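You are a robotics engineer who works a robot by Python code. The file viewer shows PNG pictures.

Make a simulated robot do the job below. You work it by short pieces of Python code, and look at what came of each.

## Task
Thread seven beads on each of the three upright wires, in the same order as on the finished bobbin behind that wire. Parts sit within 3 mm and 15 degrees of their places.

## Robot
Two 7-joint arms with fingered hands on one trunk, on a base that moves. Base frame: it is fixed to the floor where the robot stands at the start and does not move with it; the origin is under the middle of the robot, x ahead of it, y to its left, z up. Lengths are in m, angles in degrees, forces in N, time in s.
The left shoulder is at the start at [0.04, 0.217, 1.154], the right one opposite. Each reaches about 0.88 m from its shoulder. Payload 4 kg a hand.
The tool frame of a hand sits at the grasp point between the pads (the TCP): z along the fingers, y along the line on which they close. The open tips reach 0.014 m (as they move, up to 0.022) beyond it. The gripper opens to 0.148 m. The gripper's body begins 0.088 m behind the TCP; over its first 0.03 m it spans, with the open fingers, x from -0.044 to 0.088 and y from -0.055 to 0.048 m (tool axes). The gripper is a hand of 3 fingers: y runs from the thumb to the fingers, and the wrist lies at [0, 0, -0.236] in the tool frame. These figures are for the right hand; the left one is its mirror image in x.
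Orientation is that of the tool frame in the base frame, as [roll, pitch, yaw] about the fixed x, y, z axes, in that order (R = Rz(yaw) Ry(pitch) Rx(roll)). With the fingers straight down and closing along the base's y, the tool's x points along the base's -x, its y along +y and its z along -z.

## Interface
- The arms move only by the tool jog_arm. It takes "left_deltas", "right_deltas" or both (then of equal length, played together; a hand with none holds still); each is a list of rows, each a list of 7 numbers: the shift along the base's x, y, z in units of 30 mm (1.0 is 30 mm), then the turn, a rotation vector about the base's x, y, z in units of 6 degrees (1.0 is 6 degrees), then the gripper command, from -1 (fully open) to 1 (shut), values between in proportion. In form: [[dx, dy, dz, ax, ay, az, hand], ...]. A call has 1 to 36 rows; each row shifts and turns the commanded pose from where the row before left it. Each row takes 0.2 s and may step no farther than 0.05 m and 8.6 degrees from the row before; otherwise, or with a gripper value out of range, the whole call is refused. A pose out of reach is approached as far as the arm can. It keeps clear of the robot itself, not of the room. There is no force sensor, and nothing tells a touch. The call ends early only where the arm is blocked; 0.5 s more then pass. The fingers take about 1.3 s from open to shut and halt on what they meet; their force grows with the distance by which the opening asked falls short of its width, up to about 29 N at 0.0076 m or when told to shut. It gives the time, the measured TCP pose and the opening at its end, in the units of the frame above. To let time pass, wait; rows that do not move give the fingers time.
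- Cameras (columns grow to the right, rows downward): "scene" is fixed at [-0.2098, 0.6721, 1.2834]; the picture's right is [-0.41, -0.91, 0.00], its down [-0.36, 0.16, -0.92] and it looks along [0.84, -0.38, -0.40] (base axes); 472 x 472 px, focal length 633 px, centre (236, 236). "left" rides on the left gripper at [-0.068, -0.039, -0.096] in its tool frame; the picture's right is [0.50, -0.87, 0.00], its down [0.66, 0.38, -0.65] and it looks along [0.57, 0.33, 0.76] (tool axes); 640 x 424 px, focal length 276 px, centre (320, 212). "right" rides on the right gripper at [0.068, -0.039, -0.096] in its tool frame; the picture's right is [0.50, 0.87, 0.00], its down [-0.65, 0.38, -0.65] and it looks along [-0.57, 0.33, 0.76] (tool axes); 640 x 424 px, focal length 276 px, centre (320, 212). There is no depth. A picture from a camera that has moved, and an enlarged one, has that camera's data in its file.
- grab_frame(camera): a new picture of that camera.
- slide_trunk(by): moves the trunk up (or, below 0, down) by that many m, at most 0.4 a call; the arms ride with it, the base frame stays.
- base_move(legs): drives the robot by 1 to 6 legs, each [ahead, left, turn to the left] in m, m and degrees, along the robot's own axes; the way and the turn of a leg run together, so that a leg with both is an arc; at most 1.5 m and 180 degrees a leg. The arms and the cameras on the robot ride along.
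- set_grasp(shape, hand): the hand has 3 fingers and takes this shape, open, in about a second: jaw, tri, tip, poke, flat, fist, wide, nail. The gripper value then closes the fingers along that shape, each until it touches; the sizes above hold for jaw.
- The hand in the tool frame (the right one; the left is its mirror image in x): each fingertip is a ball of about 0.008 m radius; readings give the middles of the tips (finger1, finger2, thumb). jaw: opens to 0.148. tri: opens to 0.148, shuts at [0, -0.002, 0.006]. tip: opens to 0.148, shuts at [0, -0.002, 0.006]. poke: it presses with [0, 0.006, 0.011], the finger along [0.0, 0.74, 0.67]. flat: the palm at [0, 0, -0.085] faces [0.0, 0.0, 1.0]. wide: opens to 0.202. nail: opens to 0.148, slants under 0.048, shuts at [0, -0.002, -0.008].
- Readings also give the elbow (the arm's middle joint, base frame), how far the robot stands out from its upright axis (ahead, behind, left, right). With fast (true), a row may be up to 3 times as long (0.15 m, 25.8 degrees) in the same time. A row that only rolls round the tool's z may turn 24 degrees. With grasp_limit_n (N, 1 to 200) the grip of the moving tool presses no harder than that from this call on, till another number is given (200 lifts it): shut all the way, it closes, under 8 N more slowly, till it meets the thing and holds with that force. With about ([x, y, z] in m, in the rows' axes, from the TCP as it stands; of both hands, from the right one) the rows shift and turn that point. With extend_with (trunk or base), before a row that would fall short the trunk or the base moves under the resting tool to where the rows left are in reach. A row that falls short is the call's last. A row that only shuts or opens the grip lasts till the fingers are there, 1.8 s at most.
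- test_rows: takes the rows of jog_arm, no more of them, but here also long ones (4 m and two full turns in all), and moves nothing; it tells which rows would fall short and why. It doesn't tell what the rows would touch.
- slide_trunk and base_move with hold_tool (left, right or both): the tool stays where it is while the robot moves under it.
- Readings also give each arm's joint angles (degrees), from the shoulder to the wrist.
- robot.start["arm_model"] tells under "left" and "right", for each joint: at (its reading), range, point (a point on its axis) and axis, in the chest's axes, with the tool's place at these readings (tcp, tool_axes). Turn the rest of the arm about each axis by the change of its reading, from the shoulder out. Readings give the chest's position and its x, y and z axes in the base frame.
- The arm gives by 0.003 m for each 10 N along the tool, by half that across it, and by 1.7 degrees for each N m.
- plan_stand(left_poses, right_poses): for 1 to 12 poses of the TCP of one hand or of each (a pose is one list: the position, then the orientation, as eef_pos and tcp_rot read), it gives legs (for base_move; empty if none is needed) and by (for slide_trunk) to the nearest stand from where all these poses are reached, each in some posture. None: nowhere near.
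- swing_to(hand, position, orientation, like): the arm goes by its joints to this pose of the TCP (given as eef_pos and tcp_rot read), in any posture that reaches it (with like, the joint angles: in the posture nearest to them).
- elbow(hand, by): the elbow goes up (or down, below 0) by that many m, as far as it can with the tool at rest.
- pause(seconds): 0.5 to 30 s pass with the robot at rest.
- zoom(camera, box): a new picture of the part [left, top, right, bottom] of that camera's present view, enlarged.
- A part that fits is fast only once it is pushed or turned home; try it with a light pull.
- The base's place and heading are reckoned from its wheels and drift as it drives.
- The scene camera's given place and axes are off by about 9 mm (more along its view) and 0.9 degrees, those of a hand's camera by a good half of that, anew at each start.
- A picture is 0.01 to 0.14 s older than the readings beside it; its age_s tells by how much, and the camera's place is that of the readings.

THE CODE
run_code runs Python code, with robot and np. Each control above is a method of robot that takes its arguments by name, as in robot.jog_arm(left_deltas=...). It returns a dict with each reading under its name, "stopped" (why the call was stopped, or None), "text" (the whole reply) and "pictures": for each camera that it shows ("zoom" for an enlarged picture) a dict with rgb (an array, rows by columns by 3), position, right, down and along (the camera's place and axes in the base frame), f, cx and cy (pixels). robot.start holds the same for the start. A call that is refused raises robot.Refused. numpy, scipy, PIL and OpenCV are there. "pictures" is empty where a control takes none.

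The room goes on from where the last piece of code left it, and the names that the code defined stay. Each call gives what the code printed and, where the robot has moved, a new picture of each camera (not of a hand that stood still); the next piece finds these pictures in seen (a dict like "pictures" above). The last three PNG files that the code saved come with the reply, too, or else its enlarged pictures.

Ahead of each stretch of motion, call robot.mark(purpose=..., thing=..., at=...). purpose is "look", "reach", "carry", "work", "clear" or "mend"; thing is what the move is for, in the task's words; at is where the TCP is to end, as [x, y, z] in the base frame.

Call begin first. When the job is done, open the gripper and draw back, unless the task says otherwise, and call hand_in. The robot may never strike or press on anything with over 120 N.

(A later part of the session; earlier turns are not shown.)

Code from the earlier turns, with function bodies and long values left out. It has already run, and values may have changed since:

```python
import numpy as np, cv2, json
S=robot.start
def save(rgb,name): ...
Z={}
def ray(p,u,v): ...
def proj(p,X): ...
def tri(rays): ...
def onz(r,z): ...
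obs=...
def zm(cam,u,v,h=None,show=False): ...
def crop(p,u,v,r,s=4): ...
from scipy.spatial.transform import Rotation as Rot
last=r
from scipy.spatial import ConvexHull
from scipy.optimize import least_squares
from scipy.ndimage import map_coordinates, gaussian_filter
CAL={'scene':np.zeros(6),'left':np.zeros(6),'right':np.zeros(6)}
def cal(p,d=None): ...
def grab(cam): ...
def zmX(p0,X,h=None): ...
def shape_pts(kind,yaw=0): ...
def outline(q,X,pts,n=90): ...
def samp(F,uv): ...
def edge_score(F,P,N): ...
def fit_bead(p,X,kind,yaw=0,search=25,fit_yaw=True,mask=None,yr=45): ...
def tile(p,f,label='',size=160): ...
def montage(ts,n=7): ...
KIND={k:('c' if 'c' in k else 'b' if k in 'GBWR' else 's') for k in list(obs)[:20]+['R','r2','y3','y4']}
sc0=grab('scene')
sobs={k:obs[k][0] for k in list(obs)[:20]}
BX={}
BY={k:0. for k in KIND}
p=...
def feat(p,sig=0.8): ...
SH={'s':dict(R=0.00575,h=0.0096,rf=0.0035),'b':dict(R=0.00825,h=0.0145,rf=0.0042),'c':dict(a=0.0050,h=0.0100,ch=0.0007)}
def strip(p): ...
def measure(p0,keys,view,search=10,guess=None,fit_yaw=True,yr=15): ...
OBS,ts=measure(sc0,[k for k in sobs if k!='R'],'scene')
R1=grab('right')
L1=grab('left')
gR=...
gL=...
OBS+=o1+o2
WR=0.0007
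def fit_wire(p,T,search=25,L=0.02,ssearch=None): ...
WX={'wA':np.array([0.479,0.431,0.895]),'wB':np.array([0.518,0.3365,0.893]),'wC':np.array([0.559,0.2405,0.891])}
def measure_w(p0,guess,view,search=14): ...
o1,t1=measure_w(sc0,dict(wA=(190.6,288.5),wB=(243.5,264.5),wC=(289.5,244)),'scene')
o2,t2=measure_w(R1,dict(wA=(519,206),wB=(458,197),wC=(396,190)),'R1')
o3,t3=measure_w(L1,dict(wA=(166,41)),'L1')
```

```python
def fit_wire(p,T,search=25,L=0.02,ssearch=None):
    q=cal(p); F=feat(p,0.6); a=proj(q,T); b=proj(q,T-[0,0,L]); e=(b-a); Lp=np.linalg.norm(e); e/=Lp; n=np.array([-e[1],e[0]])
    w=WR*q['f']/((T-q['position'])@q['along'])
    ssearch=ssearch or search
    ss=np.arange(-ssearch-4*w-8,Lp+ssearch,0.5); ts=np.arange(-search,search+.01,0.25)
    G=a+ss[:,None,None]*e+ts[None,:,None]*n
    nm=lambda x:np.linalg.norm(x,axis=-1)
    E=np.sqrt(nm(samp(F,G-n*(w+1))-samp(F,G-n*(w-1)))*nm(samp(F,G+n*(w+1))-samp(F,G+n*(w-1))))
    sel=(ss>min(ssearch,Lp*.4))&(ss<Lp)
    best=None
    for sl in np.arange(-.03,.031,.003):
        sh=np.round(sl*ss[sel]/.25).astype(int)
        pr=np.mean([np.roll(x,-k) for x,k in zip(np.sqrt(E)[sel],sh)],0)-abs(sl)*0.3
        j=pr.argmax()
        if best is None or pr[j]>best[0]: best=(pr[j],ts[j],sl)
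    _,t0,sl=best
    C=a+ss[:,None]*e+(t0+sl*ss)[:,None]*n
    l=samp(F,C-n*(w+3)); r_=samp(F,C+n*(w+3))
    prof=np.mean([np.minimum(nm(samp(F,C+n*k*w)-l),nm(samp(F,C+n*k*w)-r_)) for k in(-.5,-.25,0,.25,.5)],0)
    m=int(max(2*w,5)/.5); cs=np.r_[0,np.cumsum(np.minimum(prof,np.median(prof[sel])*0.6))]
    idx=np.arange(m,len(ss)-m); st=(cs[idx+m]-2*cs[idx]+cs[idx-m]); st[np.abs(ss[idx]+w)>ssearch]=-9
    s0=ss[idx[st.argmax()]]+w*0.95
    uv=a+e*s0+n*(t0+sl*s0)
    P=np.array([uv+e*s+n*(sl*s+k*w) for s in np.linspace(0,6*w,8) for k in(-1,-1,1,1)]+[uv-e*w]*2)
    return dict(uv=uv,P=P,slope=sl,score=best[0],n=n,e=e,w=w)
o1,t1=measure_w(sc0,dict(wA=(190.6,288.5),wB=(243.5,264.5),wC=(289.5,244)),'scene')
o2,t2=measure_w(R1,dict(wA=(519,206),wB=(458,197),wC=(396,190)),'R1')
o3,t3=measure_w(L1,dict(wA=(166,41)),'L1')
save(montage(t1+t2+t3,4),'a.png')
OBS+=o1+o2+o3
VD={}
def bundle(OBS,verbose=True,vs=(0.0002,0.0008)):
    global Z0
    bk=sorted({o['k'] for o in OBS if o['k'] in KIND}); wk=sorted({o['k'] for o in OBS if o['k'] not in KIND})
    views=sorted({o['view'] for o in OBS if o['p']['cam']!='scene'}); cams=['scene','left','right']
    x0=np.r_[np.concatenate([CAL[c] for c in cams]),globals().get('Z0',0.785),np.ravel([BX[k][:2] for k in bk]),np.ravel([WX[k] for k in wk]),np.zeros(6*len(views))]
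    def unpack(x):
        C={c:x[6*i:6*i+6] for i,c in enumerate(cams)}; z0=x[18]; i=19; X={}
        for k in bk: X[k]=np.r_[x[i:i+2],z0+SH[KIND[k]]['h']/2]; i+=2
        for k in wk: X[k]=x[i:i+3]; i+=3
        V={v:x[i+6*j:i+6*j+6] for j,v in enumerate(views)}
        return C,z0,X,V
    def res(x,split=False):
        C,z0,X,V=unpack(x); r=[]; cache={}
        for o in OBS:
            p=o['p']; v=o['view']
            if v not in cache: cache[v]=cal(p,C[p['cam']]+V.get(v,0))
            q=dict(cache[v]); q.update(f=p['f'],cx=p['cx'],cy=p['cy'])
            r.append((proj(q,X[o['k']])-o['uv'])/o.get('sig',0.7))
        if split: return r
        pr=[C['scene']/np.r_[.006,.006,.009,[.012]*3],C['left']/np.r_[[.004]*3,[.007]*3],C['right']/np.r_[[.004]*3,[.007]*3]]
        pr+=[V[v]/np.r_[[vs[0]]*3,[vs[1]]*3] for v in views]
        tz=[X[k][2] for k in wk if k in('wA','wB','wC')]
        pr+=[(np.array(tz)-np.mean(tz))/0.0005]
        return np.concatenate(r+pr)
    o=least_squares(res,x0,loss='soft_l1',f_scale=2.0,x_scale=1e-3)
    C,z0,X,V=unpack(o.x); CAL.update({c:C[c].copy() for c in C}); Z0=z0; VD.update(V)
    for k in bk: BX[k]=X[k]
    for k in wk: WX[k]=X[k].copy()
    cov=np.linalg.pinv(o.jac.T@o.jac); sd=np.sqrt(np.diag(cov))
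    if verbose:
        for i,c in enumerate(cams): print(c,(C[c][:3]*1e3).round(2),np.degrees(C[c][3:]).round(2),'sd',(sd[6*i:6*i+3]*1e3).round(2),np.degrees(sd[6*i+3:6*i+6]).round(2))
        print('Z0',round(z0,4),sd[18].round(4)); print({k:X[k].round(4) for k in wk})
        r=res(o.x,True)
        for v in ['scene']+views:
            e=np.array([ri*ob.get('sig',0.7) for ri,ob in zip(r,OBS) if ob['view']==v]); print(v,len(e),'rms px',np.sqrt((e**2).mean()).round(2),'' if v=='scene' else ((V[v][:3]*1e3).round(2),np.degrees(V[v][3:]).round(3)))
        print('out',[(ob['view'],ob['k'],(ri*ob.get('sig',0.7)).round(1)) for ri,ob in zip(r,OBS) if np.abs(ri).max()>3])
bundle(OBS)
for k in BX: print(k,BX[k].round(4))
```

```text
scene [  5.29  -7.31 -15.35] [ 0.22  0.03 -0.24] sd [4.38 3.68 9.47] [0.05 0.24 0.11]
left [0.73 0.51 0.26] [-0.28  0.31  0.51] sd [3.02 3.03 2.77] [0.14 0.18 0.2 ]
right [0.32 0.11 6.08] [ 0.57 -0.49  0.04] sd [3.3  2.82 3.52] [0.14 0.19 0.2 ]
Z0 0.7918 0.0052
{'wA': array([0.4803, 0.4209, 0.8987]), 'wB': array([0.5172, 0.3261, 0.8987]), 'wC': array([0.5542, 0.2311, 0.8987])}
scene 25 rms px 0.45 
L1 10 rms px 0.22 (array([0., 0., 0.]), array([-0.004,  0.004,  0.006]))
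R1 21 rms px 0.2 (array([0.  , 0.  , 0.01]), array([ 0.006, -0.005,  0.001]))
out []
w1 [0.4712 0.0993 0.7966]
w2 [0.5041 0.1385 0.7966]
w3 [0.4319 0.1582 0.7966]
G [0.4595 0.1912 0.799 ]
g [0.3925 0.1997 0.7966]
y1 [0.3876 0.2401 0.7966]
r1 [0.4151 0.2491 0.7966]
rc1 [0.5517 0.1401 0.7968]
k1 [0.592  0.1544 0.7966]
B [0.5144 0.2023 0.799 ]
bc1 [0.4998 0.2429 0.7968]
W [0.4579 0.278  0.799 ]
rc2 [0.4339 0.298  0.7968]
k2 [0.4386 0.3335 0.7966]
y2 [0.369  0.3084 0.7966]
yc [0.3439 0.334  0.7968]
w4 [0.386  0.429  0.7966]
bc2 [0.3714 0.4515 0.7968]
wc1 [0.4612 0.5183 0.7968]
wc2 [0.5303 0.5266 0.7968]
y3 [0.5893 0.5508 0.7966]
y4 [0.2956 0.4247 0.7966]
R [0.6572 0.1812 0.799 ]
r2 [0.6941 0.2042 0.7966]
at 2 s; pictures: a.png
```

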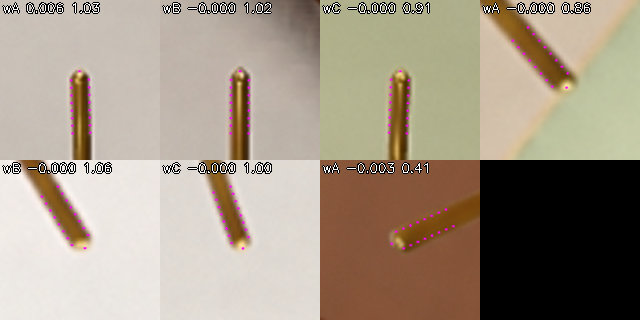

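```python
R0=np.diag([-1.,1,-1])
def Rphi(phi,tilt=None):
    R=Rot.from_euler('z',phi+30,degrees=True)*Rot.from_matrix(R0)
    return R if tilt is None else Rot.from_rotvec(np.radians(tilt))*R
def pose(r,h='left'): return np.array(r[h+'_eef_pos'],float),Rot.from_euler('xyz',r[h+'_tcp_rot'],degrees=True)
def gcmd(op): return float(np.clip(1-2*op/0.148,-1,1))
CMD={h:dict(p=pose(last,h)[0],R=pose(last,h)[1],g=-1.) for h in('left','right')}
def path_rows(h,pts,R1=None,g1=None,v=0.036,n=None,rwin=(0,1),gwin=(0,1),rad=0.02,ease=(1,1)):
    """smooth path through the corner points pts; the turn and the grip run inside their windows of time"""
    c=CMD[h]; P=[c['p']]+[np.array(x,float) for x in pts]
    Q=[P[0]]
    for i in range(1,len(P)-1):
        a,b=P[i-1]-P[i],P[i+1]-P[i]; la,lb=np.linalg.norm(a),np.linalg.norm(b)
        rr=rad[i-1] if hasattr(rad,'__len__') else rad
        A=P[i]+a/la*min(rr,la*(.5 if i>1 else .9)); B=P[i]+b/lb*min(rr,lb*(.5 if i<len(P)-2 else .9))
        Q+=[(1-t)**2*A+2*t*(1-t)*P[i]+t*t*B for t in np.linspace(0,1,12)]
    Q=np.array(Q+[P[-1]]); Ls=np.r_[0,np.cumsum(np.linalg.norm(np.diff(Q,axis=0),axis=1)+1e-12)]
    R1=c['R'] if R1 is None else R1; g1=c['g'] if g1 is None else g1
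    rv=(R1*c['R'].inv()).as_rotvec(); ang=np.degrees(np.linalg.norm(rv))
    if n is None: n=int(max(1,np.ceil(Ls[-1]/v*1.45),np.ceil(ang/8.0*1.25/(rwin[1]-rwin[0]))))
    tt=np.linspace(0,1,401)
    def prof(e0,e1):
        w=np.minimum(1,np.minimum((tt+1e-3)/e0 if e0 else 1,(1-tt+1e-3)/e1 if e1 else 1)+0*tt); s=np.cumsum(w); return (s-s[0])/(s[-1]-s[0])
    t=np.arange(n+1)/n
    s=np.interp(t,tt,prof(.3*ease[0],.3*ease[1]))*Ls[-1]
    X=np.stack([np.interp(s,Ls,Q[:,i]) for i in range(3)],1)
    fr=np.interp(np.clip((t-rwin[0])/(rwin[1]-rwin[0]),0,1),tt,prof(.18,.18))
    fg=np.clip((t-gwin[0])/(gwin[1]-gwin[0]),0,1)
    rows=[list(np.r_[(X[i+1]-X[i])/0.03,np.degrees(rv)*(fr[i+1]-fr[i])/6,c['g']+(g1-c['g'])*fg[i+1]]) for i in range(n)]
    return [[float(x) for x in r] for r in rows]
def apply_cmd(h,rows):
    for r in rows:
        CMD[h]['p']=CMD[h]['p']+np.array(r[:3])*0.03; CMD[h]['R']=Rot.from_rotvec(np.radians(np.array(r[3:6])*6))*CMD[h]['R']; CMD[h]['g']=r[6]
LOG=[]
def jog(rows,right=None,quiet=False,**kw):
    global last
    a=dict(left_deltas=rows); 
    if right is not None: a['right_deltas']=right
    r=robot.jog_arm(**a,**kw); last=r; apply_cmd('left',rows)
    if right is not None: apply_cmd('right',right)
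    p,R=pose(r); LOG.append((r['time'],CMD['left']['p'].copy(),p))
    if not quiet: print(f"t={r['time']} n={len(rows)} stop={r['stopped']} p={p} err mm={((p-CMD['left']['p'])*1e3).round(1)} rot err={np.degrees((R*CMD['left']['R'].inv()).as_rotvec()).round(2)} open={r['left_opening']} chest z={r['chest position'][2]}")
    if r['stopped']: print(r['text']); raise RuntimeError('stopped')
    return r
tgt=np.r_[BX['w3'][:2],0.92]
lr=path_rows('left',[tgt],Rphi(35),gcmd(0.03),n=11)
rr=path_rows('right',[[0.41,-0.17,1.15]],Rot.from_euler('z',35,degrees=True)*Rot.from_matrix(R0),n=11)
print(robot.test_rows(left_deltas=lr,right_deltas=rr)['text'])
robot.mark(purpose='reach',thing='white bead for the left wire',at=tgt.tolist())
r=jog(lr,rr); print(r['text'])
```

```text
every row is in reach
left fingertips at the last pose, as now bent (base frame): [[0.424, 0.239, 0.916], [0.364, 0.11, 0.916], [0.506, 0.122, 0.916]]
right fingertips at the last pose, as now bent (base frame): [[0.328, -0.178, 1.144], [0.444, -0.097, 1.144], [0.456, -0.238, 1.144]]
t=5.7 n=11 stop=None p=[0.4339 0.1583 0.9209] err mm=[2.  0.1 0.9] rot err=[ 0.22  0.23 -0.5 ] open=0.0317 chest z=1.1526
time: 5.7
left_eef_pos: [0.4339, 0.1583, 0.9209]
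left_tcp_rot: [179.7, 0.1, -115.5]
left_opening: 0.0317
left_shape: jaw
left_fingertips: [[-0.0203, 0.0115, 0.0063], [0.0201, 0.0121, 0.0059], [0.0003, -0.023, 0.0062]]
left_joint angles: [-59.3, 146.8, 52.2, 134.3, -103.0, 69.5, 46.3]
left_elbow: [0.4025, 0.3951, 1.3016]
right_eef_pos: [0.4107, -0.1722, 1.1506]
right_tcp_rot: [180.0, 0.0, -145.0]
right_opening: 0.1479
right_shape: jaw
right_fingertips: [[0.0709, 0.0416, 0.0065], [-0.0717, 0.0414, 0.0059], [-0.0005, -0.0826, 0.0061]]
right_joint angles: [120.4, 41.6, -78.3, 122.0, -99.4, 129.2, 95.8]
right_elbow: [0.3685, -0.4364, 1.3066]
left joints allow a turn about the tool's z of: [210.0, -130.0]
right joints allow a turn about the tool's z of: [80.0, -260.0]
trunk travel left (down, up): [-0.325, 0.181]
robot x, y, heading: [0.0787, -0.0013, -0.1]
stands out: [0.446, 0.276, 0.473, 0.506]
chest position: [0.0842, 0.0001, 1.1526]
chest axes: [[1.0, -0.0009, -0.0039], [0.0009, 1.0, 0.0001], [0.0039, -0.0001, 1.0]]
at 6 s; pictures: scene, right, left
```

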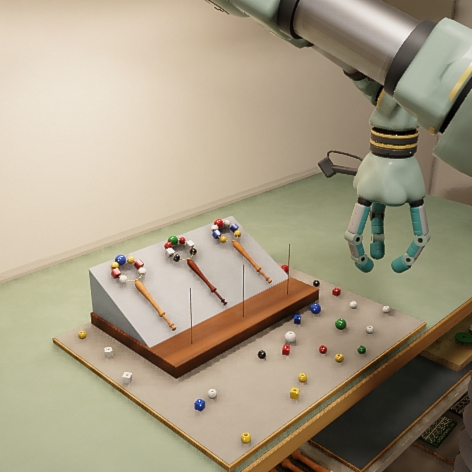

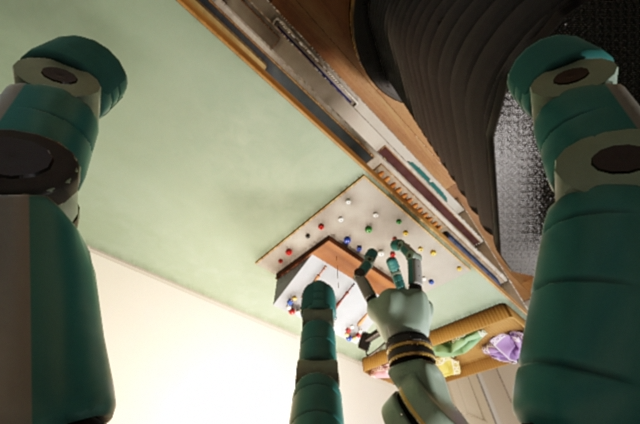

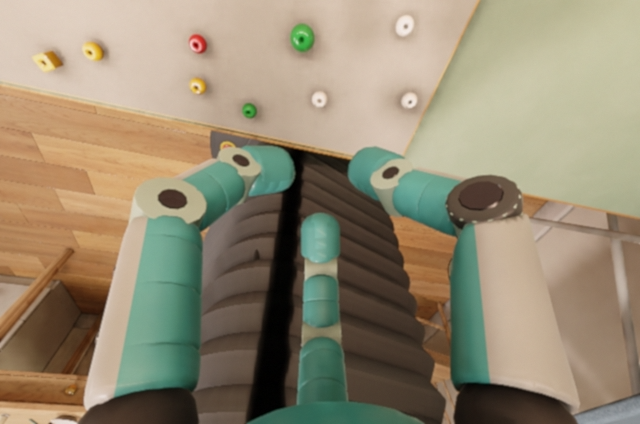

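```python
L2=grab('left'); R2=grab('right'); sc=grab('scene')
o1,t1=measure(L2,['w1','w2','w3','G','g','y1','r1','y2','yc'],'L2',search=45)
o2,t2=measure(R2,['w1','w2','w3','G','g','y1','rc1','k1','R','r2','B','bc1','y2','yc','y4'],'R2',search=20)
save(montage(t1+t2,8),'a.png')
h1=robot.zoom(camera='scene',box=[305,140,445,280])['pictures']['zoom']; h1['cam']='scene'
h2=zm('scene',384,250); h2['cam']='scene'
save(np.hstack([h1['rgb'],h2['rgb']]),'b.png')
h3=zm('left',320,190,75); h3['cam']='left'; save(h3['rgb'],'c.png')
```

```text
at 6 s; pictures: a.png, b.png, c.png
```

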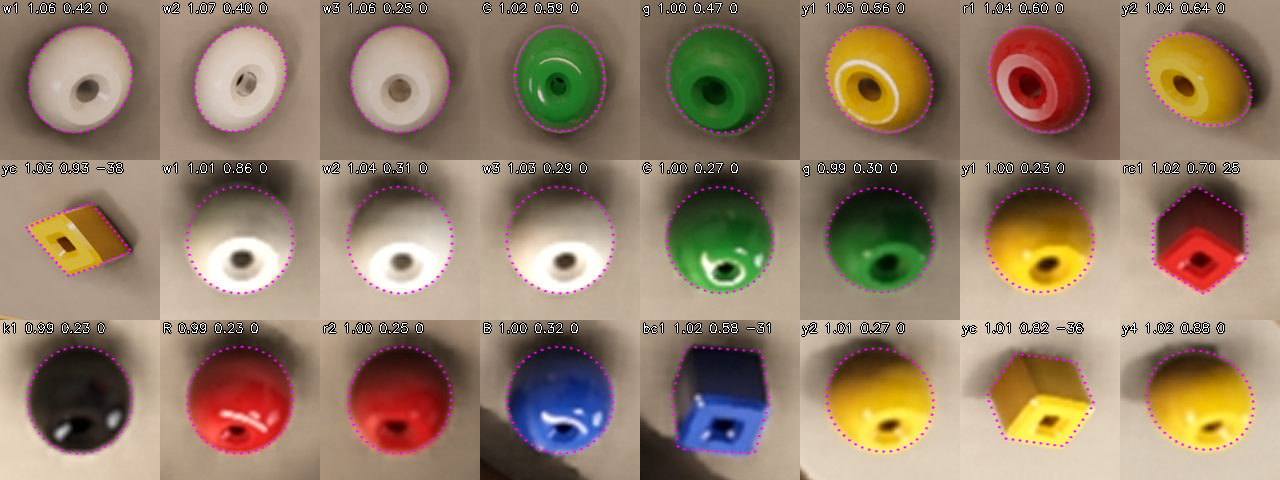

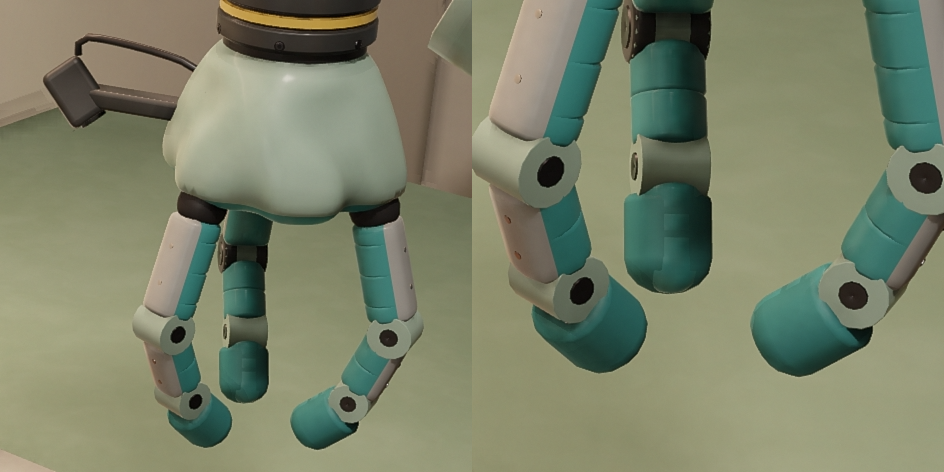

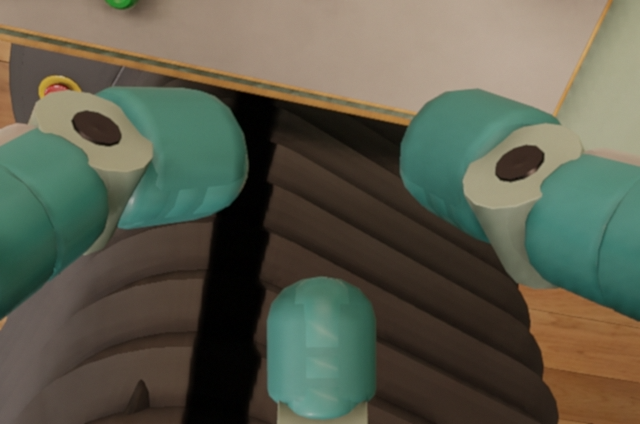

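```python
OBS+=o1+o2
bundle(OBS)
def tips_base(r):
    p,R=pose(r); return p+R.apply(np.array(r['left_fingertips']))
def sphere_pts(R):
    i=np.arange(300)+.5; z=1-2*i/300; t=np.pi*(1+5**.5)*i; return R*np.stack([np.sqrt(1-z*z)*np.cos(t),np.sqrt(1-z*z)*np.sin(t),z],1)
def draw(p,items,s=1):
    im=cv2.resize(np.asarray(p['rgb']),None,fx=s,fy=s,interpolation=cv2.INTER_CUBIC).copy(); q=cal(p)
    for X,pts in items:
        P=outline(q,X,pts,50)[0] if pts is not None else [proj(q,X)]
        for e in P: cv2.circle(im,tuple(np.round((e*s-.5)*16).astype(int)),12 if pts is not None else 28,(255,0,255),-1,cv2.LINE_AA,4)
    return im
it=[(t,sphere_pts(0.008)) for t in tips_base(last)]
save(draw(h2,it,2),'b.png'); save(draw(h3,it,2),'c.png')
print(BX['w3'])
```

```text
scene [10.27 -8.77 -7.54] [ 0.22 -0.4  -0.42] sd [2.02 2.92 2.07] [0.05 0.11 0.06]
left [-1.47 -0.64 -0.3 ] [-0.3   0.66  0.15] sd [0.52 2.06 2.36] [0.11 0.1  0.1 ]
right [ 1.2   2.56 10.9 ] [ 0.47 -0.18 -0.28] sd [0.89 2.11 2.45] [0.08 0.09 0.1 ]
Z0 0.7945 0.0031
{'wA': array([0.481 , 0.4212, 0.9005]), 'wB': array([0.5182, 0.3275, 0.9005]), 'wC': array([0.5556, 0.2337, 0.9005])}
scene 25 rms px 0.51 
L1 10 rms px 0.32 (array([-0.  , -0.03,  0.1 ]), array([-0.005, -0.01 ,  0.012]))
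L2 9 rms px 0.26 (array([ 0.  ,  0.03, -0.1 ]), array([ 0.002,  0.017, -0.01 ]))
R1 21 rms px 0.25 (array([-0.07,  0.03,  0.06]), array([ 0.007, -0.031, -0.012]))
R2 15 rms px 0.26 (array([ 0.07, -0.02, -0.04]), array([-0.002,  0.028,  0.008]))
out []
[0.43506396 0.16050836 0.79926815]
at 6 s; pictures: b.png, c.png
```

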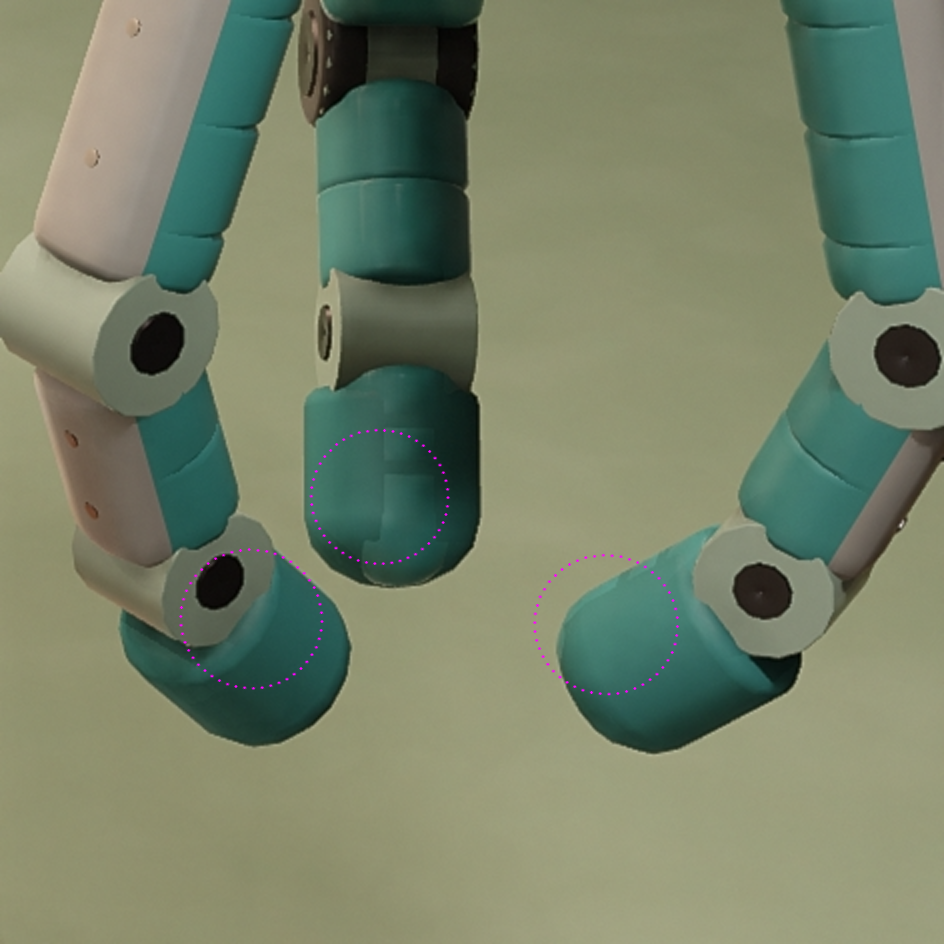

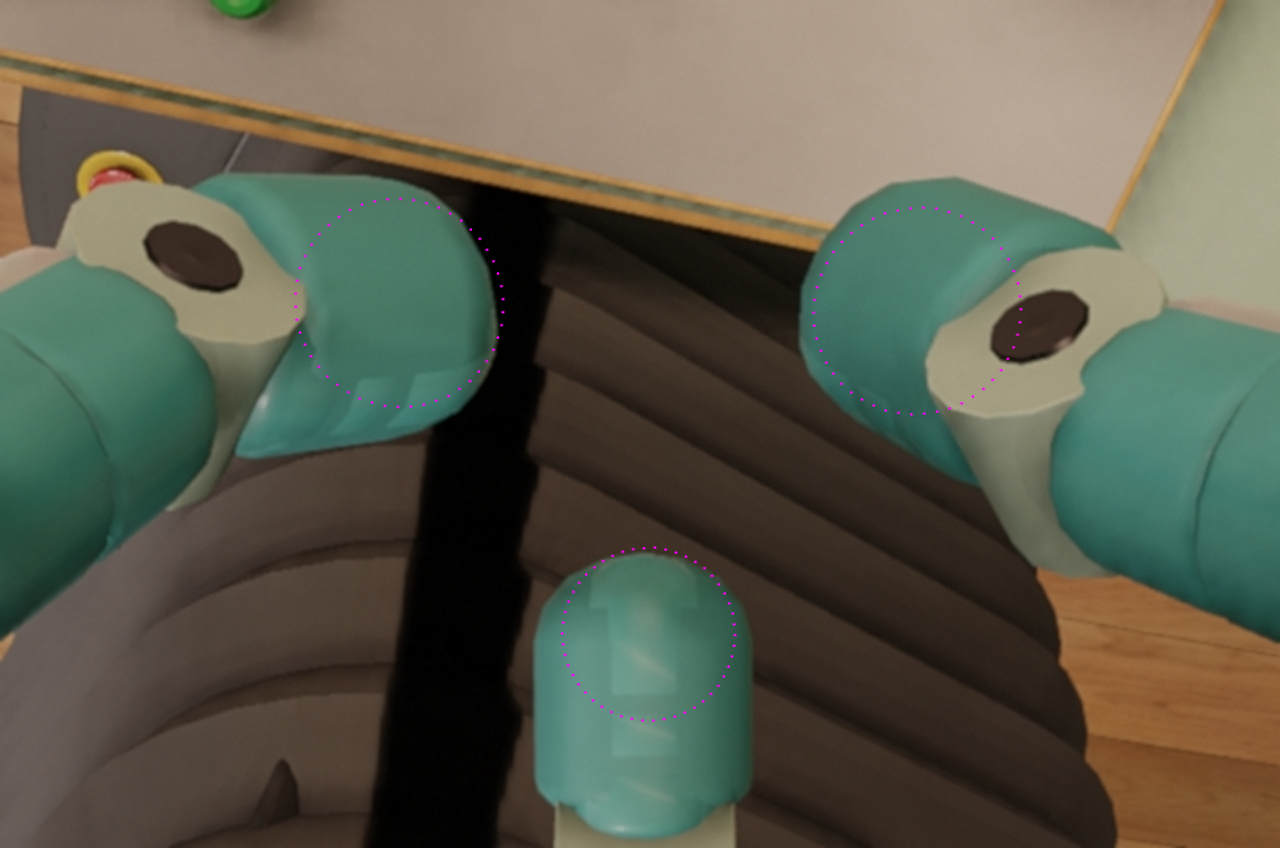

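```python
def move_to(p,R=None,g=None,via=(),**kw):
    """p is the wanted measured pose; the standing offset between command and reading is taken off"""
    off=pose(last)[0]-CMD['left']['p']
    jk={k:kw.pop(k) for k in list(kw) if k in('grasp_limit_n','quiet')}
    return jog(path_rows('left',[np.array(x)-off for x in via]+[np.array(p)-off],R,g,**kw),**jk)
tgt=np.r_[BX['w3'][:2],0.826]
robot.mark(purpose='reach',thing='white bead for the left wire',at=tgt.tolist())
r=move_to(tgt,g=gcmd(0.022),n=6); print(r['left_fingertips'],r['left_joint angles'])
L3=grab('left'); sc=grab('scene'); R3=grab('right')
o1,t1=measure(L3,['w3'],'L3',search=40)
h2=zmX(sc,pose(last)[0]-[0,0,0.01]); h3=zm('left',320,190,75); h3['cam']='left'
it=[(t,sphere_pts(0.008)) for t in tips_base(last)]+[(BX['w3'],shape_pts('s'))]
save(draw(h2,it,2),'b.png'); save(draw(h3,it,2),'c.png'); save(montage(t1,1),'a.png')
```

```text
t=6.9 n=6 stop=None p=[0.4347 0.158  0.8842] err mm=[ 1.6 -2.4 59.1] rot err=[ 0.22  0.23 -0.5 ] open=0.025 chest z=1.1515
[[-0.0166, 0.0092, 0.0058], [0.018, 0.0099, 0.0059], [-0.0005, -0.0212, 0.0055]] [-66.0, 146.8, 52.0, 133.9, -110.7, 69.7, 49.8]
at 7 s; pictures: scene, left, b.png, c.png, a.png
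```

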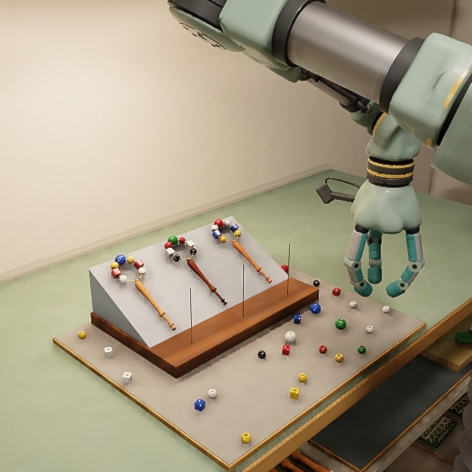

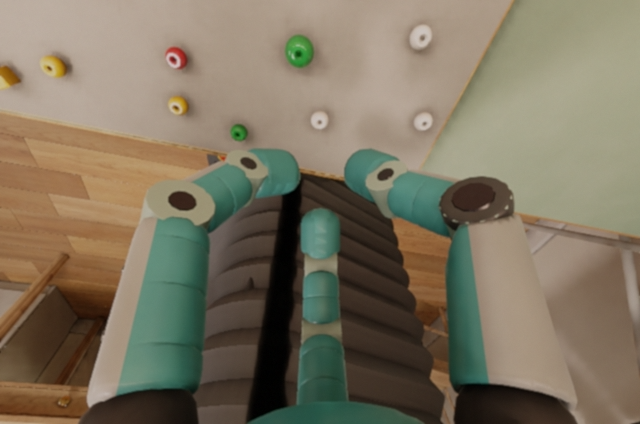

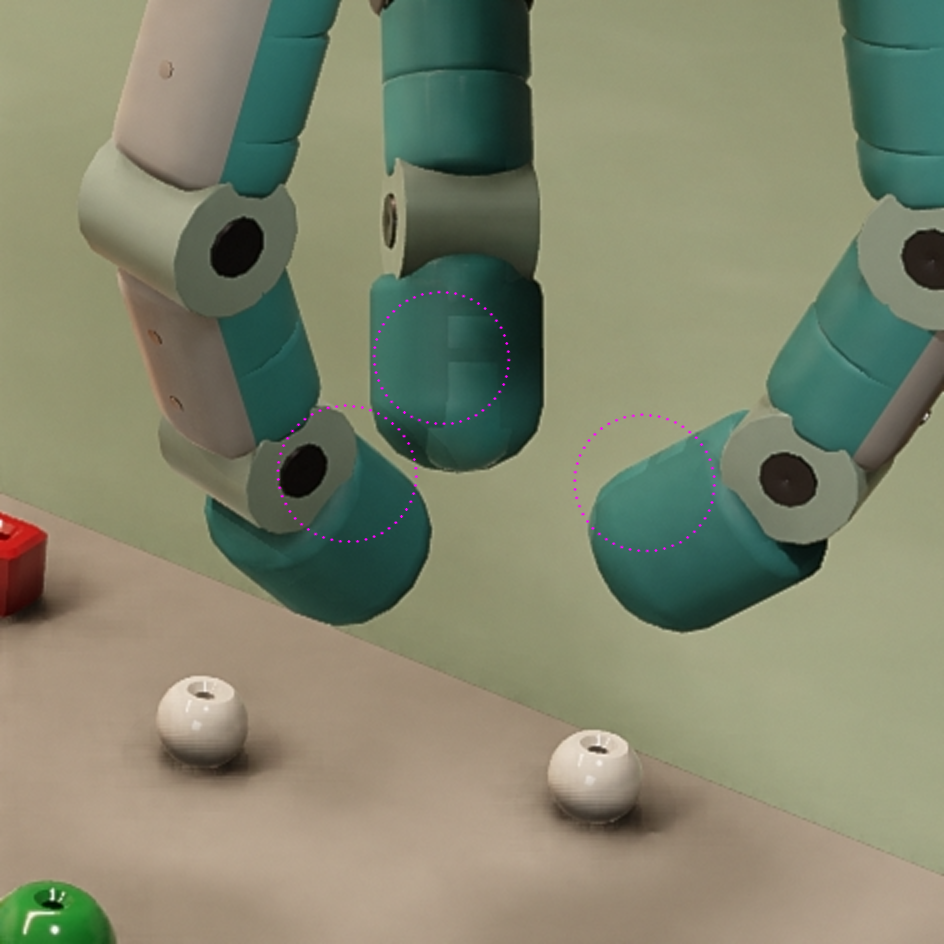

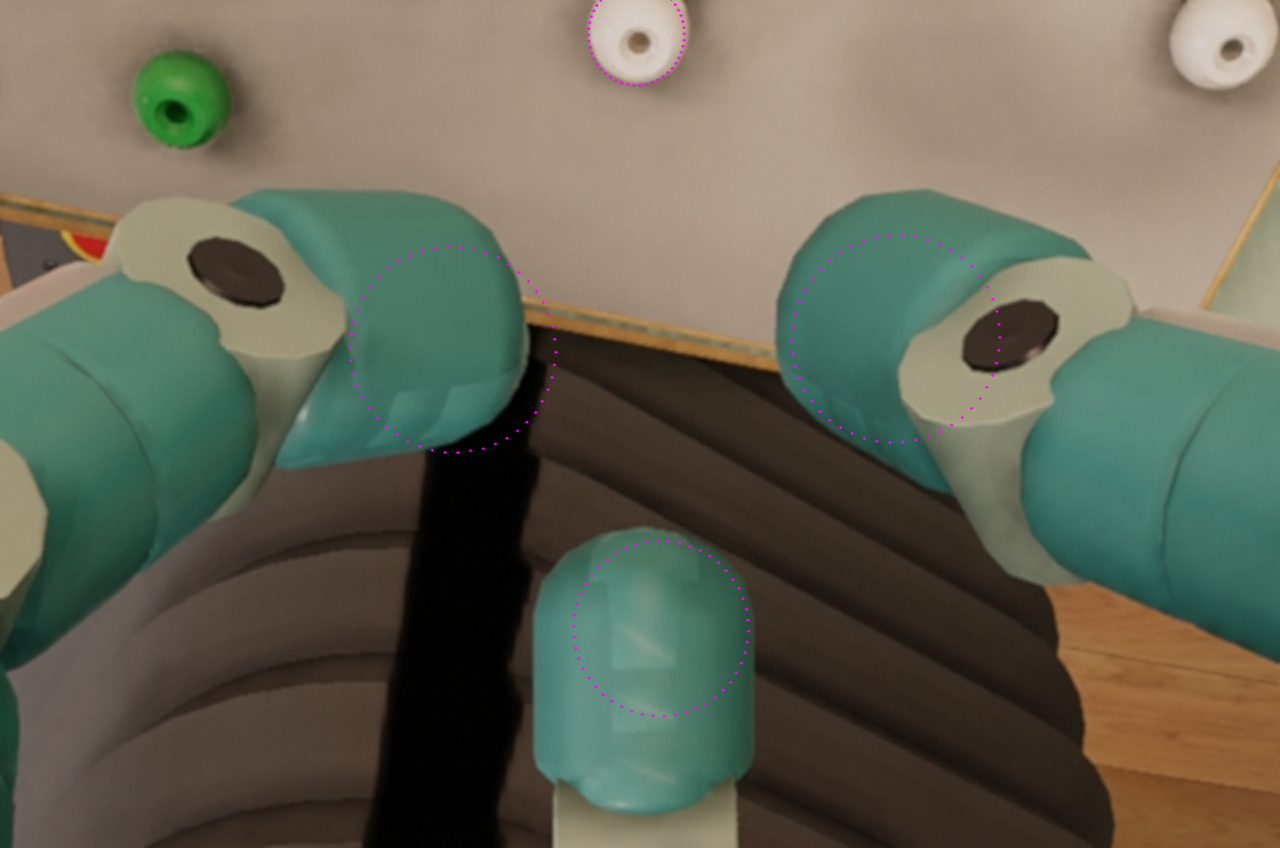

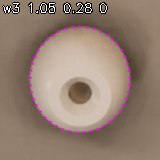

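```python
print(last['text'])
g_=robot.grab_frame(camera='left'); print(g_.keys(), g_['text']); print(strip(g_['pictures']['left'])); print(strip(last['pictures']['left']))
print(robot.test_rows(left_deltas=[[0,0,-2,0,0,0,0.7]])['text'])
AM=S['arm_model']['left']
def fk(q):
    T=np.eye(4); pts=[]
    for i in range(7):
        pts.append((T@np.r_[AM['point'][i],1])[:3])
        R=Rot.from_rotvec(np.array(AM['axis'][i])/np.linalg.norm(AM['axis'][i])*np.radians(q[i]-AM['at'][i])).as_matrix(); p=np.array(AM['point'][i])
        A=np.eye(4); A[:3,:3]=R; A[:3,3]=p-R@p; T=T@A
    return (T@np.r_[AM['tcp'],1])[:3],T[:3,:3]@np.array(AM['tool_axes']).T,np.array(pts)
ch=np.array(last['chest position'])
p,R,pts=fk(last['left_joint angles']); print(p+ch,pts[3]+ch,last['left_elbow'])
def ik(p,R,q0,ez=None):
    def res(q):
        a,b,pts=fk(q); r=np.r_[(a+ch-p)*1000,np.degrees((Rot.from_matrix(b)*R.inv()).as_rotvec())*3,(q-q0)*0.002]
        return r if ez is None else np.r_[r,(pts[3][2]+ch[2]-ez)*300]
    o=least_squares(res,q0); return o.x,fk(o.x)[2][3]+ch,np.abs(o.fun[:6]).max()
q=np.array(last['left_joint angles'])
for ez in np.arange(1.27,0.94,-0.03):
    q,e,er=ik(pose(last)[0],pose(last)[1],q,ez); print(q.round(0),e.round(3),er.round(2))
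```

```text
time: 6.9
left_eef_pos: [0.4347, 0.158, 0.8842]
left_tcp_rot: [179.7, 0.1, -115.5]
left_opening: 0.025
left_shape: jaw
left_fingertips: [[-0.0166, 0.0092, 0.0058], [0.018, 0.0099, 0.0059], [-0.0005, -0.0212, 0.0055]]
left_joint angles: [-66.0, 146.8, 52.0, 133.9, -110.7, 69.7, 49.8]
left_elbow: [0.4191, 0.3937, 1.2636]
left hand out of reach, approached as far as the arm can: row 3 (row 3: joint 1, 2 at its end (1 is at the shoulder); short by 0.011 m and 0.0 degrees)
right_eef_pos: [0.4089, -0.1724, 1.1507]
right_tcp_rot: [180.0, 0.0, -145.0]
right_opening: 0.1479
right_shape: jaw
right_fingertips: [[0.0709, 0.0416, 0.0065], [-0.0717, 0.0414, 0.0059], [-0.0005, -0.0826, 0.0061]]
right_joint angles: [120.7, 41.6, -78.2, 121.9, -99.2, 129.4, 95.7]
right_elbow: [0.3689, -0.4364, 1.308]
left joints allow a turn about the tool's z of: [220.0, -120.0]
trunk travel left (down, up): [-0.325, 0.181]
robot x, y, heading: [0.0787, -0.0013, -0.1]
stands out: [0.446, 0.276, 0.473, 0.506]
chest position: [0.0847, 0.0, 1.1515]
chest axes: [[1.0, -0.0009, -0.0038], [0.0009, 1.0, 0.0001], [0.0038, -0.0001, 1.0]]
dict_keys(['stopped', 'text', 'taken', 'pictures']) taken
{'position': array([0.4983, 0.203 , 0.9806]), 'right': array([ 0.5678, -0.8231, -0.0074]), 'down': array([-0.6192, -0.433 ,  0.655 ]), 'along': array([-0.5424, -0.3674, -0.7556]), 'f': 275.8, 'cx': 320.0, 'cy': 212.0, 'age_s': 0.019}
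Traceback (most recent call last):
  File "code18", line 3, in <module>
    g_=robot.grab_frame(camera='left'); print(g_.keys(), g_['text']); print(strip(g_['pictures']['left'])); print(strip(last['pictures']['left']))
                                                                                                                        ~~~~~~~~~~~~~~~~^^^^^^^^
KeyError: 'left'
at 7 s; pictures: none, as the robot has not moved
```

```python
print(last['pictures'].keys())
print(robot.test_rows(left_deltas=[[0,0,-2,0,0,0,0.7]])['text'])
AM=S['arm_model']['left']
def fk(q):
    T=np.eye(4); pts=[]
    for i in range(7):
        pts.append((T@np.r_[AM['point'][i],1])[:3])
        R=Rot.from_rotvec(np.array(AM['axis'][i])/np.linalg.norm(AM['axis'][i])*np.radians(q[i]-AM['at'][i])).as_matrix(); p=np.array(AM['point'][i])
        A=np.eye(4); A[:3,:3]=R; A[:3,3]=p-R@p; T=T@A
    return (T@np.r_[AM['tcp'],1])[:3],T[:3,:3]@np.array(AM['tool_axes']).T,np.array(pts)
ch=np.array(last['chest position'])
p,R,pts=fk(last['left_joint angles']); print(p+ch,pts[3]+ch,last['left_elbow'])
def ik(p,R,q0,ez=None):
    def res(q):
        a,b,pts=fk(q); r=np.r_[(a+ch-p)*1000,np.degrees((Rot.from_matrix(b)*R.inv()).as_rotvec())*3,(q-q0)*0.002]
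        return r if ez is None else np.r_[r,(pts[3][2]+ch[2]-ez)*300]
    o=least_squares(res,q0); return o.x,fk(o.x)[2][3]+ch,np.abs(o.fun[:6]).max()
q=np.array(last['left_joint angles'])
for ez in np.arange(1.26,0.94,-0.02):
    q,e,er=ik(pose(last)[0],pose(last)[1],q,ez); print(q.round(0),e.round(3),er.round(2))
```

```text
dict_keys([])
left hand would fall short: row 1 (row 1: joint 1, 2 at its end (1 is at the shoulder); short by 0.056 m and 0.0 degrees; another posture of the arm reaches the last pose; with extend_with the robot looks for a place from which the rows are in reach)
left fingertips at the last pose, as now bent (base frame): [[0.43, 0.18, 0.82], [0.415, 0.147, 0.82], [0.451, 0.15, 0.82]]
[0.43190383 0.15712152 0.88709184] [0.41881715 0.39458797 1.26688235] [0.4191, 0.3937, 1.2636]
[ -67.  146.   53.  133. -111.   71.   48.] [0.419 0.398 1.26 ] 0.0
[ -71.  144.   58.  133. -113.   76.   46.] [0.419 0.409 1.24 ] 0.0
[ -75.  142.   63.  133. -116.   82.   44.] [0.418 0.417 1.22 ] 0.0
[ -79.  141.   69.  133. -119.   88.   41.] [0.418 0.424 1.2  ] 0.0
[ -83.  140.   74.  133. -122.   93.   39.] [0.416 0.429 1.18 ] 0.0
[ -88.  139.   80.  133. -125.   99.   36.] [0.415 0.433 1.16 ] 0.0
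[ -92.  138.   85.  133. -128.  105.   33.] [0.413 0.435 1.14 ] 0.0
[ -97.  138.   91.  133. -132.  111.   30.] [0.411 0.435 1.12 ] 0.0
[-101.  138.   96.  133. -136.  117.   26.] [0.409 0.435 1.1  ] 0.0
[-106.  139.  102.  133. -140.  123.   22.] [0.406 0.432 1.08 ] 0.0
[-110.  140.  108.  133. -145.  130.   17.] [0.404 0.428 1.06 ] 0.0
[-114.  141.  113.  133. -152.  138.   11.] [0.401 0.423 1.04 ] 0.0
[-119.  143.  118.  133. -160.  147.    3.] [0.397 0.415 1.02 ] 0.0
[-123.  145.  124.  133. -172.  160.   -9.] [0.393 0.406 1.   ] 0.0
[-125.  146.  127.  133. -192.  180.  -29.] [0.39  0.399 0.986] 0.75
[-126.  146.  128.  133. -193.  180.  -30.] [0.387 0.4   0.982] 2.75
[-127.  146.  130.  133. -193.  180.  -31.] [0.384 0.401 0.978] 4.75
at 7 s; pictures: scene
```

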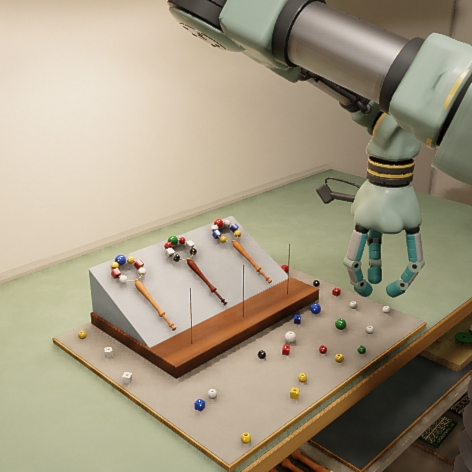

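```python
RG=np.array(AM['range'])
def ikm(p,R,q0,ez):
    def res(q):
        a,b,pts=fk(q); return np.r_[(a+ch-p)*1000,np.degrees((Rot.from_matrix(b)*R.inv()).as_rotvec())*3,(q-q0)*0.002,(pts[3][2]+ch[2]-ez)*10]
    o=least_squares(res,q0,bounds=(RG[:,0],RG[:,1])); return o.x,fk(o.x)[2][3]+ch,np.abs(o.fun[:6]).max()
q0=np.array([100,35,-105,130,-120,88,40.])
for k in ['w1','w3','y1','y2','y4','wc1','y3','k1','R','r2']:
    q,e,er=ikm(np.r_[BX[k][:2],0.812],Rphi(35),q0,1.17); print(k,q.round(0),e.round(3),er.round(2))
for k in WX:
    q,e,er=ikm(np.r_[WX[k][:2],0.93],Rphi(35),q0,1.22); print(k,q.round(0),e.round(3),er.round(2))
qa=np.array(last['left_joint angles'])
for z0 in (0.884,1.0):
  qs,_,_=ikm(np.r_[BX['w3'][:2],z0],Rphi(35),np.clip(qa,RG[:,0]+.1,RG[:,1]-.1),1.35)
  for ez in (1.15,1.25):
    qe,e,_=ikm(np.r_[BX['w3'][:2],1.0],Rphi(35),q0,ez); print(z0,ez,qs.round(0),qe.round(0))
    for t in np.linspace(0,1,7):
        p,R,pts=fk(qs+(qe-qs)*t); print('   ',(p+ch).round(2),R[:,2].round(2),(pts[3]+ch).round(2))
```

```text
w1 [  95.   26. -118.  119. -121.   77.   47.] [0.459 0.354 1.17 ] 0.0
w3 [  96.   37. -122.  130. -127.   77.   48.] [0.429 0.412 1.17 ] 0.0
y1 [  98.   53. -128.  139. -134.   78.   42.] [0.361 0.491 1.17 ] 0.0
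y2 [ 103.   67. -134.  140. -134.   78.   28.] [0.282 0.543 1.17 ] 0.0
y4 [  58.   99.  -89.  139. -133.   79.   -3.] [0.1   0.58  1.167] 0.0
wc1 [ 113.   78. -138.   99. -111.   76.  -28.] [0.215 0.568 1.169] 0.0
y3 [  99.   57. -134.   61.  -86.   73.  -49.] [0.339 0.508 1.168] 0.0
k1 [  95.   29. -119.   94. -108.   75.   17.] [0.454 0.367 1.17 ] 0.0
R [  95.   25. -122.   75.  -97.   74.    0.] [0.463 0.344 1.169] 0.0
r2 [  95.   21. -128.   62.  -87.   73.  -12.] [0.47  0.324 1.168] 0.0
wA [ 127.   72. -134.  112. -111.   93.  -18.] [0.241 0.554 1.219] 0.0
wB [ 112.   59. -118.  113. -111.   93.   -3.] [0.319 0.516 1.22 ] 0.0
wC [ 106.   45. -111.  107. -110.   93.    7.] [0.391 0.453 1.22 ] 0.0
0.884 1.15 [ -65.  147.   49.  133. -110.   67.   50.] [  87.   40.  -68.  131. -128.  135.   18.]
    [0.44 0.16 0.88] [ 0. -0. -1.] [0.42 0.39 1.27]
    [0.46 0.34 0.96] [ 0.13  0.2  -0.97] [0.29 0.49 1.32]
    [0.42 0.42 0.97] [ 0.12  0.17 -0.98] [0.18 0.55 1.28]
    [0.4  0.41 0.94] [ 0.09 -0.04 -0.99] [0.15 0.58 1.18]
    [0.41 0.32 0.92] [ 0.03 -0.25 -0.97] [0.21 0.56 1.08]
    [0.43 0.22 0.95] [-0.04 -0.25 -0.97] [0.32 0.51 1.07]
    [0.44 0.16 1.  ] [ 0. -0. -1.] [0.42 0.43 1.15]
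0.884 1.25 [ -65.  147.   49.  133. -110.   67.   50.] [ 110.   42.  -97.  131. -106.  103.   31.]
    [0.44 0.16 0.88] [ 0. -0. -1.] [0.42 0.39 1.27]
    [0.46 0.34 0.96] [ 0.13  0.16 -0.98] [0.28 0.49 1.33]
    [0.42 0.41 0.97] [ 0.15  0.05 -0.99] [0.17 0.55 1.29]
    [0.41 0.37 0.94] [ 0.15 -0.22 -0.96] [0.14 0.58 1.18]
    [0.43 0.27 0.93] [ 0.07 -0.43 -0.9 ] [0.21 0.57 1.11]
    [0.43 0.18 0.96] [-0.05 -0.36 -0.93] [0.33 0.51 1.13]
    [0.44 0.16 1.  ] [ 0. -0. -1.] [0.4  0.44 1.25]
1.0 1.15 [-48. 145.  55. 131. -89.  75.  34.] [  87.   40.  -68.  131. -128.  135.   18.]
    [0.44 0.16 1.  ] [ 0.  0. -1.] [0.36 0.41 1.35]
    [0.44 0.31 1.04] [ 0.12  0.08 -0.99] [0.24 0.5  1.35]
    [0.41 0.39 1.03] [ 0.13 -0.   -0.99] [0.16 0.56 1.28]
    [0.39 0.38 0.99] [ 0.1  -0.19 -0.98] [0.15 0.58 1.17]
    [0.41 0.3  0.96] [ 0.02 -0.32 -0.95] [0.21 0.56 1.09]
    [0.43 0.22 0.97] [-0.06 -0.27 -0.96] [0.33 0.51 1.08]
    [0.44 0.16 1.  ] [ 0. -0. -1.] [0.42 0.43 1.15]
1.0 1.25 [-48. 145.  55. 131. -89.  75.  34.] [ 110.   42.  -97.  131. -106.  103.   31.]
    [0.44 0.16 1.  ] [ 0.  0. -1.] [0.36 0.41 1.35]
    [0.44 0.31 1.05] [ 0.13  0.04 -0.99] [0.23 0.49 1.36]
    [0.41 0.37 1.03] [ 0.18 -0.11 -0.98] [0.14 0.56 1.29]
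    [0.41 0.34 0.99] [ 0.17 -0.35 -0.92] [0.14 0.58 1.18]
    [0.42 0.25 0.98] [ 0.05 -0.49 -0.87] [0.22 0.56 1.11]
    [0.43 0.18 0.98] [-0.06 -0.38 -0.92] [0.33 0.51 1.14]
    [0.44 0.16 1.  ] [ 0. -0. -1.] [0.4  0.44 1.25]
at 7 s; pictures: none, as the robot has not moved
```

```python
def sync(h='left'):
    CMD[h]['p'],CMD[h]['R']=pose(last,h)
def jog(rows,right=None,quiet=False,test=True,**kw):
    global last
    a=dict(left_deltas=rows)
    if right is not None: a['right_deltas']=right
    if test:
        t=robot.test_rows(**a)['text']
        if not t.startswith('every row is in reach'): print(t); raise RuntimeError('not in reach; nothing moved')
    r=robot.jog_arm(**a,**kw); last=r; apply_cmd('left',rows)
    p,R=pose(r); LOG.append((r['time'],CMD['left']['p'].copy(),p))
    if not quiet: print(f"t={r['time']} n={len(rows)} p={p} err mm={((p-CMD['left']['p'])*1e3).round(1)} rot err={np.degrees((R*CMD['left']['R'].inv()).as_rotvec()).round(2)} open={r['left_opening']} q={np.round(r['left_joint angles']).astype(int)} elb z={r['left_elbow'][2]}")
    if r['stopped'] or 'out of reach' in r['text']: print(r['stopped'],r['text']); sync(); raise RuntimeError('stopped')
    return r
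sync(); CMD['left']['g']=gcmd(0.024)
robot.mark(purpose='mend',thing='arm posture, to reach the white bead',at=[0.435,0.160,0.98])
r=jog(path_rows('left',[[0.435,0.160,0.98]],n=4))
r=robot.swing_to(hand='left',position=[0.435,0.160,0.98],orientation=[180,0,-115],like=[107,42,-95,131,-108,103,31]); last=r; print(r['text'])
```

```text
t=8.2 n=4 p=[0.4342 0.1616 0.9796] err mm=[-0.8  1.6 -0.4] rot err=[-0.36 -0.05  0.1 ] open=0.0236 q=[-52 144  57 133 -94  76  37] elb z=1.3303
time: 14.3
left_eef_pos: [0.4352, 0.1602, 0.9796]
left_tcp_rot: [-179.9, -0.1, -115.1]
left_opening: 0.0236
left_shape: jaw
left_fingertips: [[-0.0166, 0.0092, 0.0058], [0.0176, 0.0095, 0.0067], [-0.0003, -0.0199, 0.0058]]
left_joint angles: [105.5, 42.0, -95.0, 133.1, -110.8, 104.0, 32.5]
left_elbow: [0.4026, 0.438, 1.2289]
right_eef_pos: [0.4091, -0.1723, 1.1505]
right_tcp_rot: [180.0, 0.0, -145.0]
right_opening: 0.1479
right_shape: jaw
right_fingertips: [[0.0709, 0.0416, 0.0065], [-0.0717, 0.0414, 0.0059], [-0.0005, -0.0826, 0.0061]]
right_joint angles: [120.5, 41.6, -78.4, 122.2, -99.1, 128.9, 96.0]
right_elbow: [0.3677, -0.4367, 1.3057]
trunk travel left (down, up): [-0.325, 0.181]
robot x, y, heading: [0.0787, -0.0013, -0.1]
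stands out: [0.446, 0.276, 0.504, 0.506]
chest position: [0.0844, 0.001, 1.1536]
chest axes: [[1.0, -0.0009, -0.0039], [0.0009, 1.0, 0.0001], [0.0039, -0.0001, 1.0]]
at 14 s; pictures: scene, left
```

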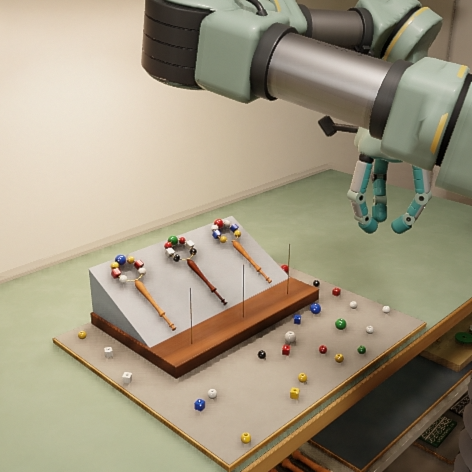

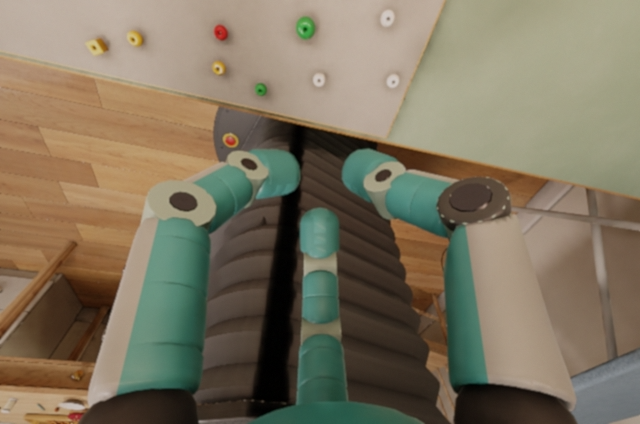

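```python
CMD['left']['p']=np.array([0.435,0.160,0.98]); CMD['left']['R']=Rphi(35)
L4=grab('left')
o1,t1=measure(L4,['w1','w2','w3','G','g','y1','r1','y2','yc'],'L4',search=30); OBS+=o1; bundle(OBS)
tgt=np.r_[BX['w3'][:2],0.826]
robot.mark(purpose='reach',thing='white bead for the left wire',at=tgt.tolist())
r=jog(path_rows('left',[tgt],n=7)); print(r['left_fingertips'])
L5=grab('left'); sc=grab('scene')
o2,t2=measure(L5,['w3'],'L5',search=40)
h2=zmX(sc,pose(last)[0]-[0,0,0.01]); h3=zm('left',320,190,75); h3['cam']='left'
it=[(t,sphere_pts(0.008)) for t in tips_base(last)]+[(BX['w3'],shape_pts('s'))]
save(draw(h2,it,2),'b.png'); save(draw(h3,it,2),'c.png'); save(montage(t1+t2,5),'a.png')
```

```text
scene [ 6.84 -9.17 -8.  ] [ 0.23 -0.27 -0.37] sd [2.06 2.99 2.24] [0.04 0.11 0.06]
left [-2.75 -0.86 -0.92] [-0.41  0.54  0.22] sd [0.61 2.12 2.41] [0.11 0.1  0.1 ]
right [ 1.9   3.74 10.98] [ 0.5  -0.24 -0.16] sd [0.92 2.16 2.51] [0.08 0.09 0.1 ]
Z0 0.7949 0.0032
{'wA': array([0.4821, 0.4224, 0.9009]), 'wB': array([0.5191, 0.3286, 0.9009]), 'wC': array([0.5563, 0.2347, 0.9009])}
scene 25 rms px 0.51 
L1 10 rms px 0.34 (array([0.  , 0.  , 0.04]), array([ 0.01 , -0.   ,  0.026]))
L2 9 rms px 0.29 (array([ 0.65, -0.23, -0.69]), array([0.103, 0.051, 0.035]))
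L4 9 rms px 0.22 (array([-0.73,  0.22,  0.46]), array([-0.2  , -0.042, -0.069]))
R1 21 rms px 0.24 (array([-0.05,  0.02,  0.07]), array([ 0.017, -0.028, -0.008]))
R2 15 rms px 0.25 (array([ 0.06, -0.01, -0.05]), array([-0.011,  0.025,  0.006]))
out []
t=16.1 n=7 p=[0.435  0.1605 0.8257] err mm=[-0.5 -1.2 -0.3] rot err=[-0.04 -0.09 -0.1 ] open=0.0236 q=[  86   41 -106  132 -133   93   40] elb z=1.1253
[[-0.0166, 0.0092, 0.0058], [0.0176, 0.0095, 0.0067], [-0.0003, -0.0199, 0.0058]]
at 16 s; pictures: scene, left, b.png, c.png, a.png
```

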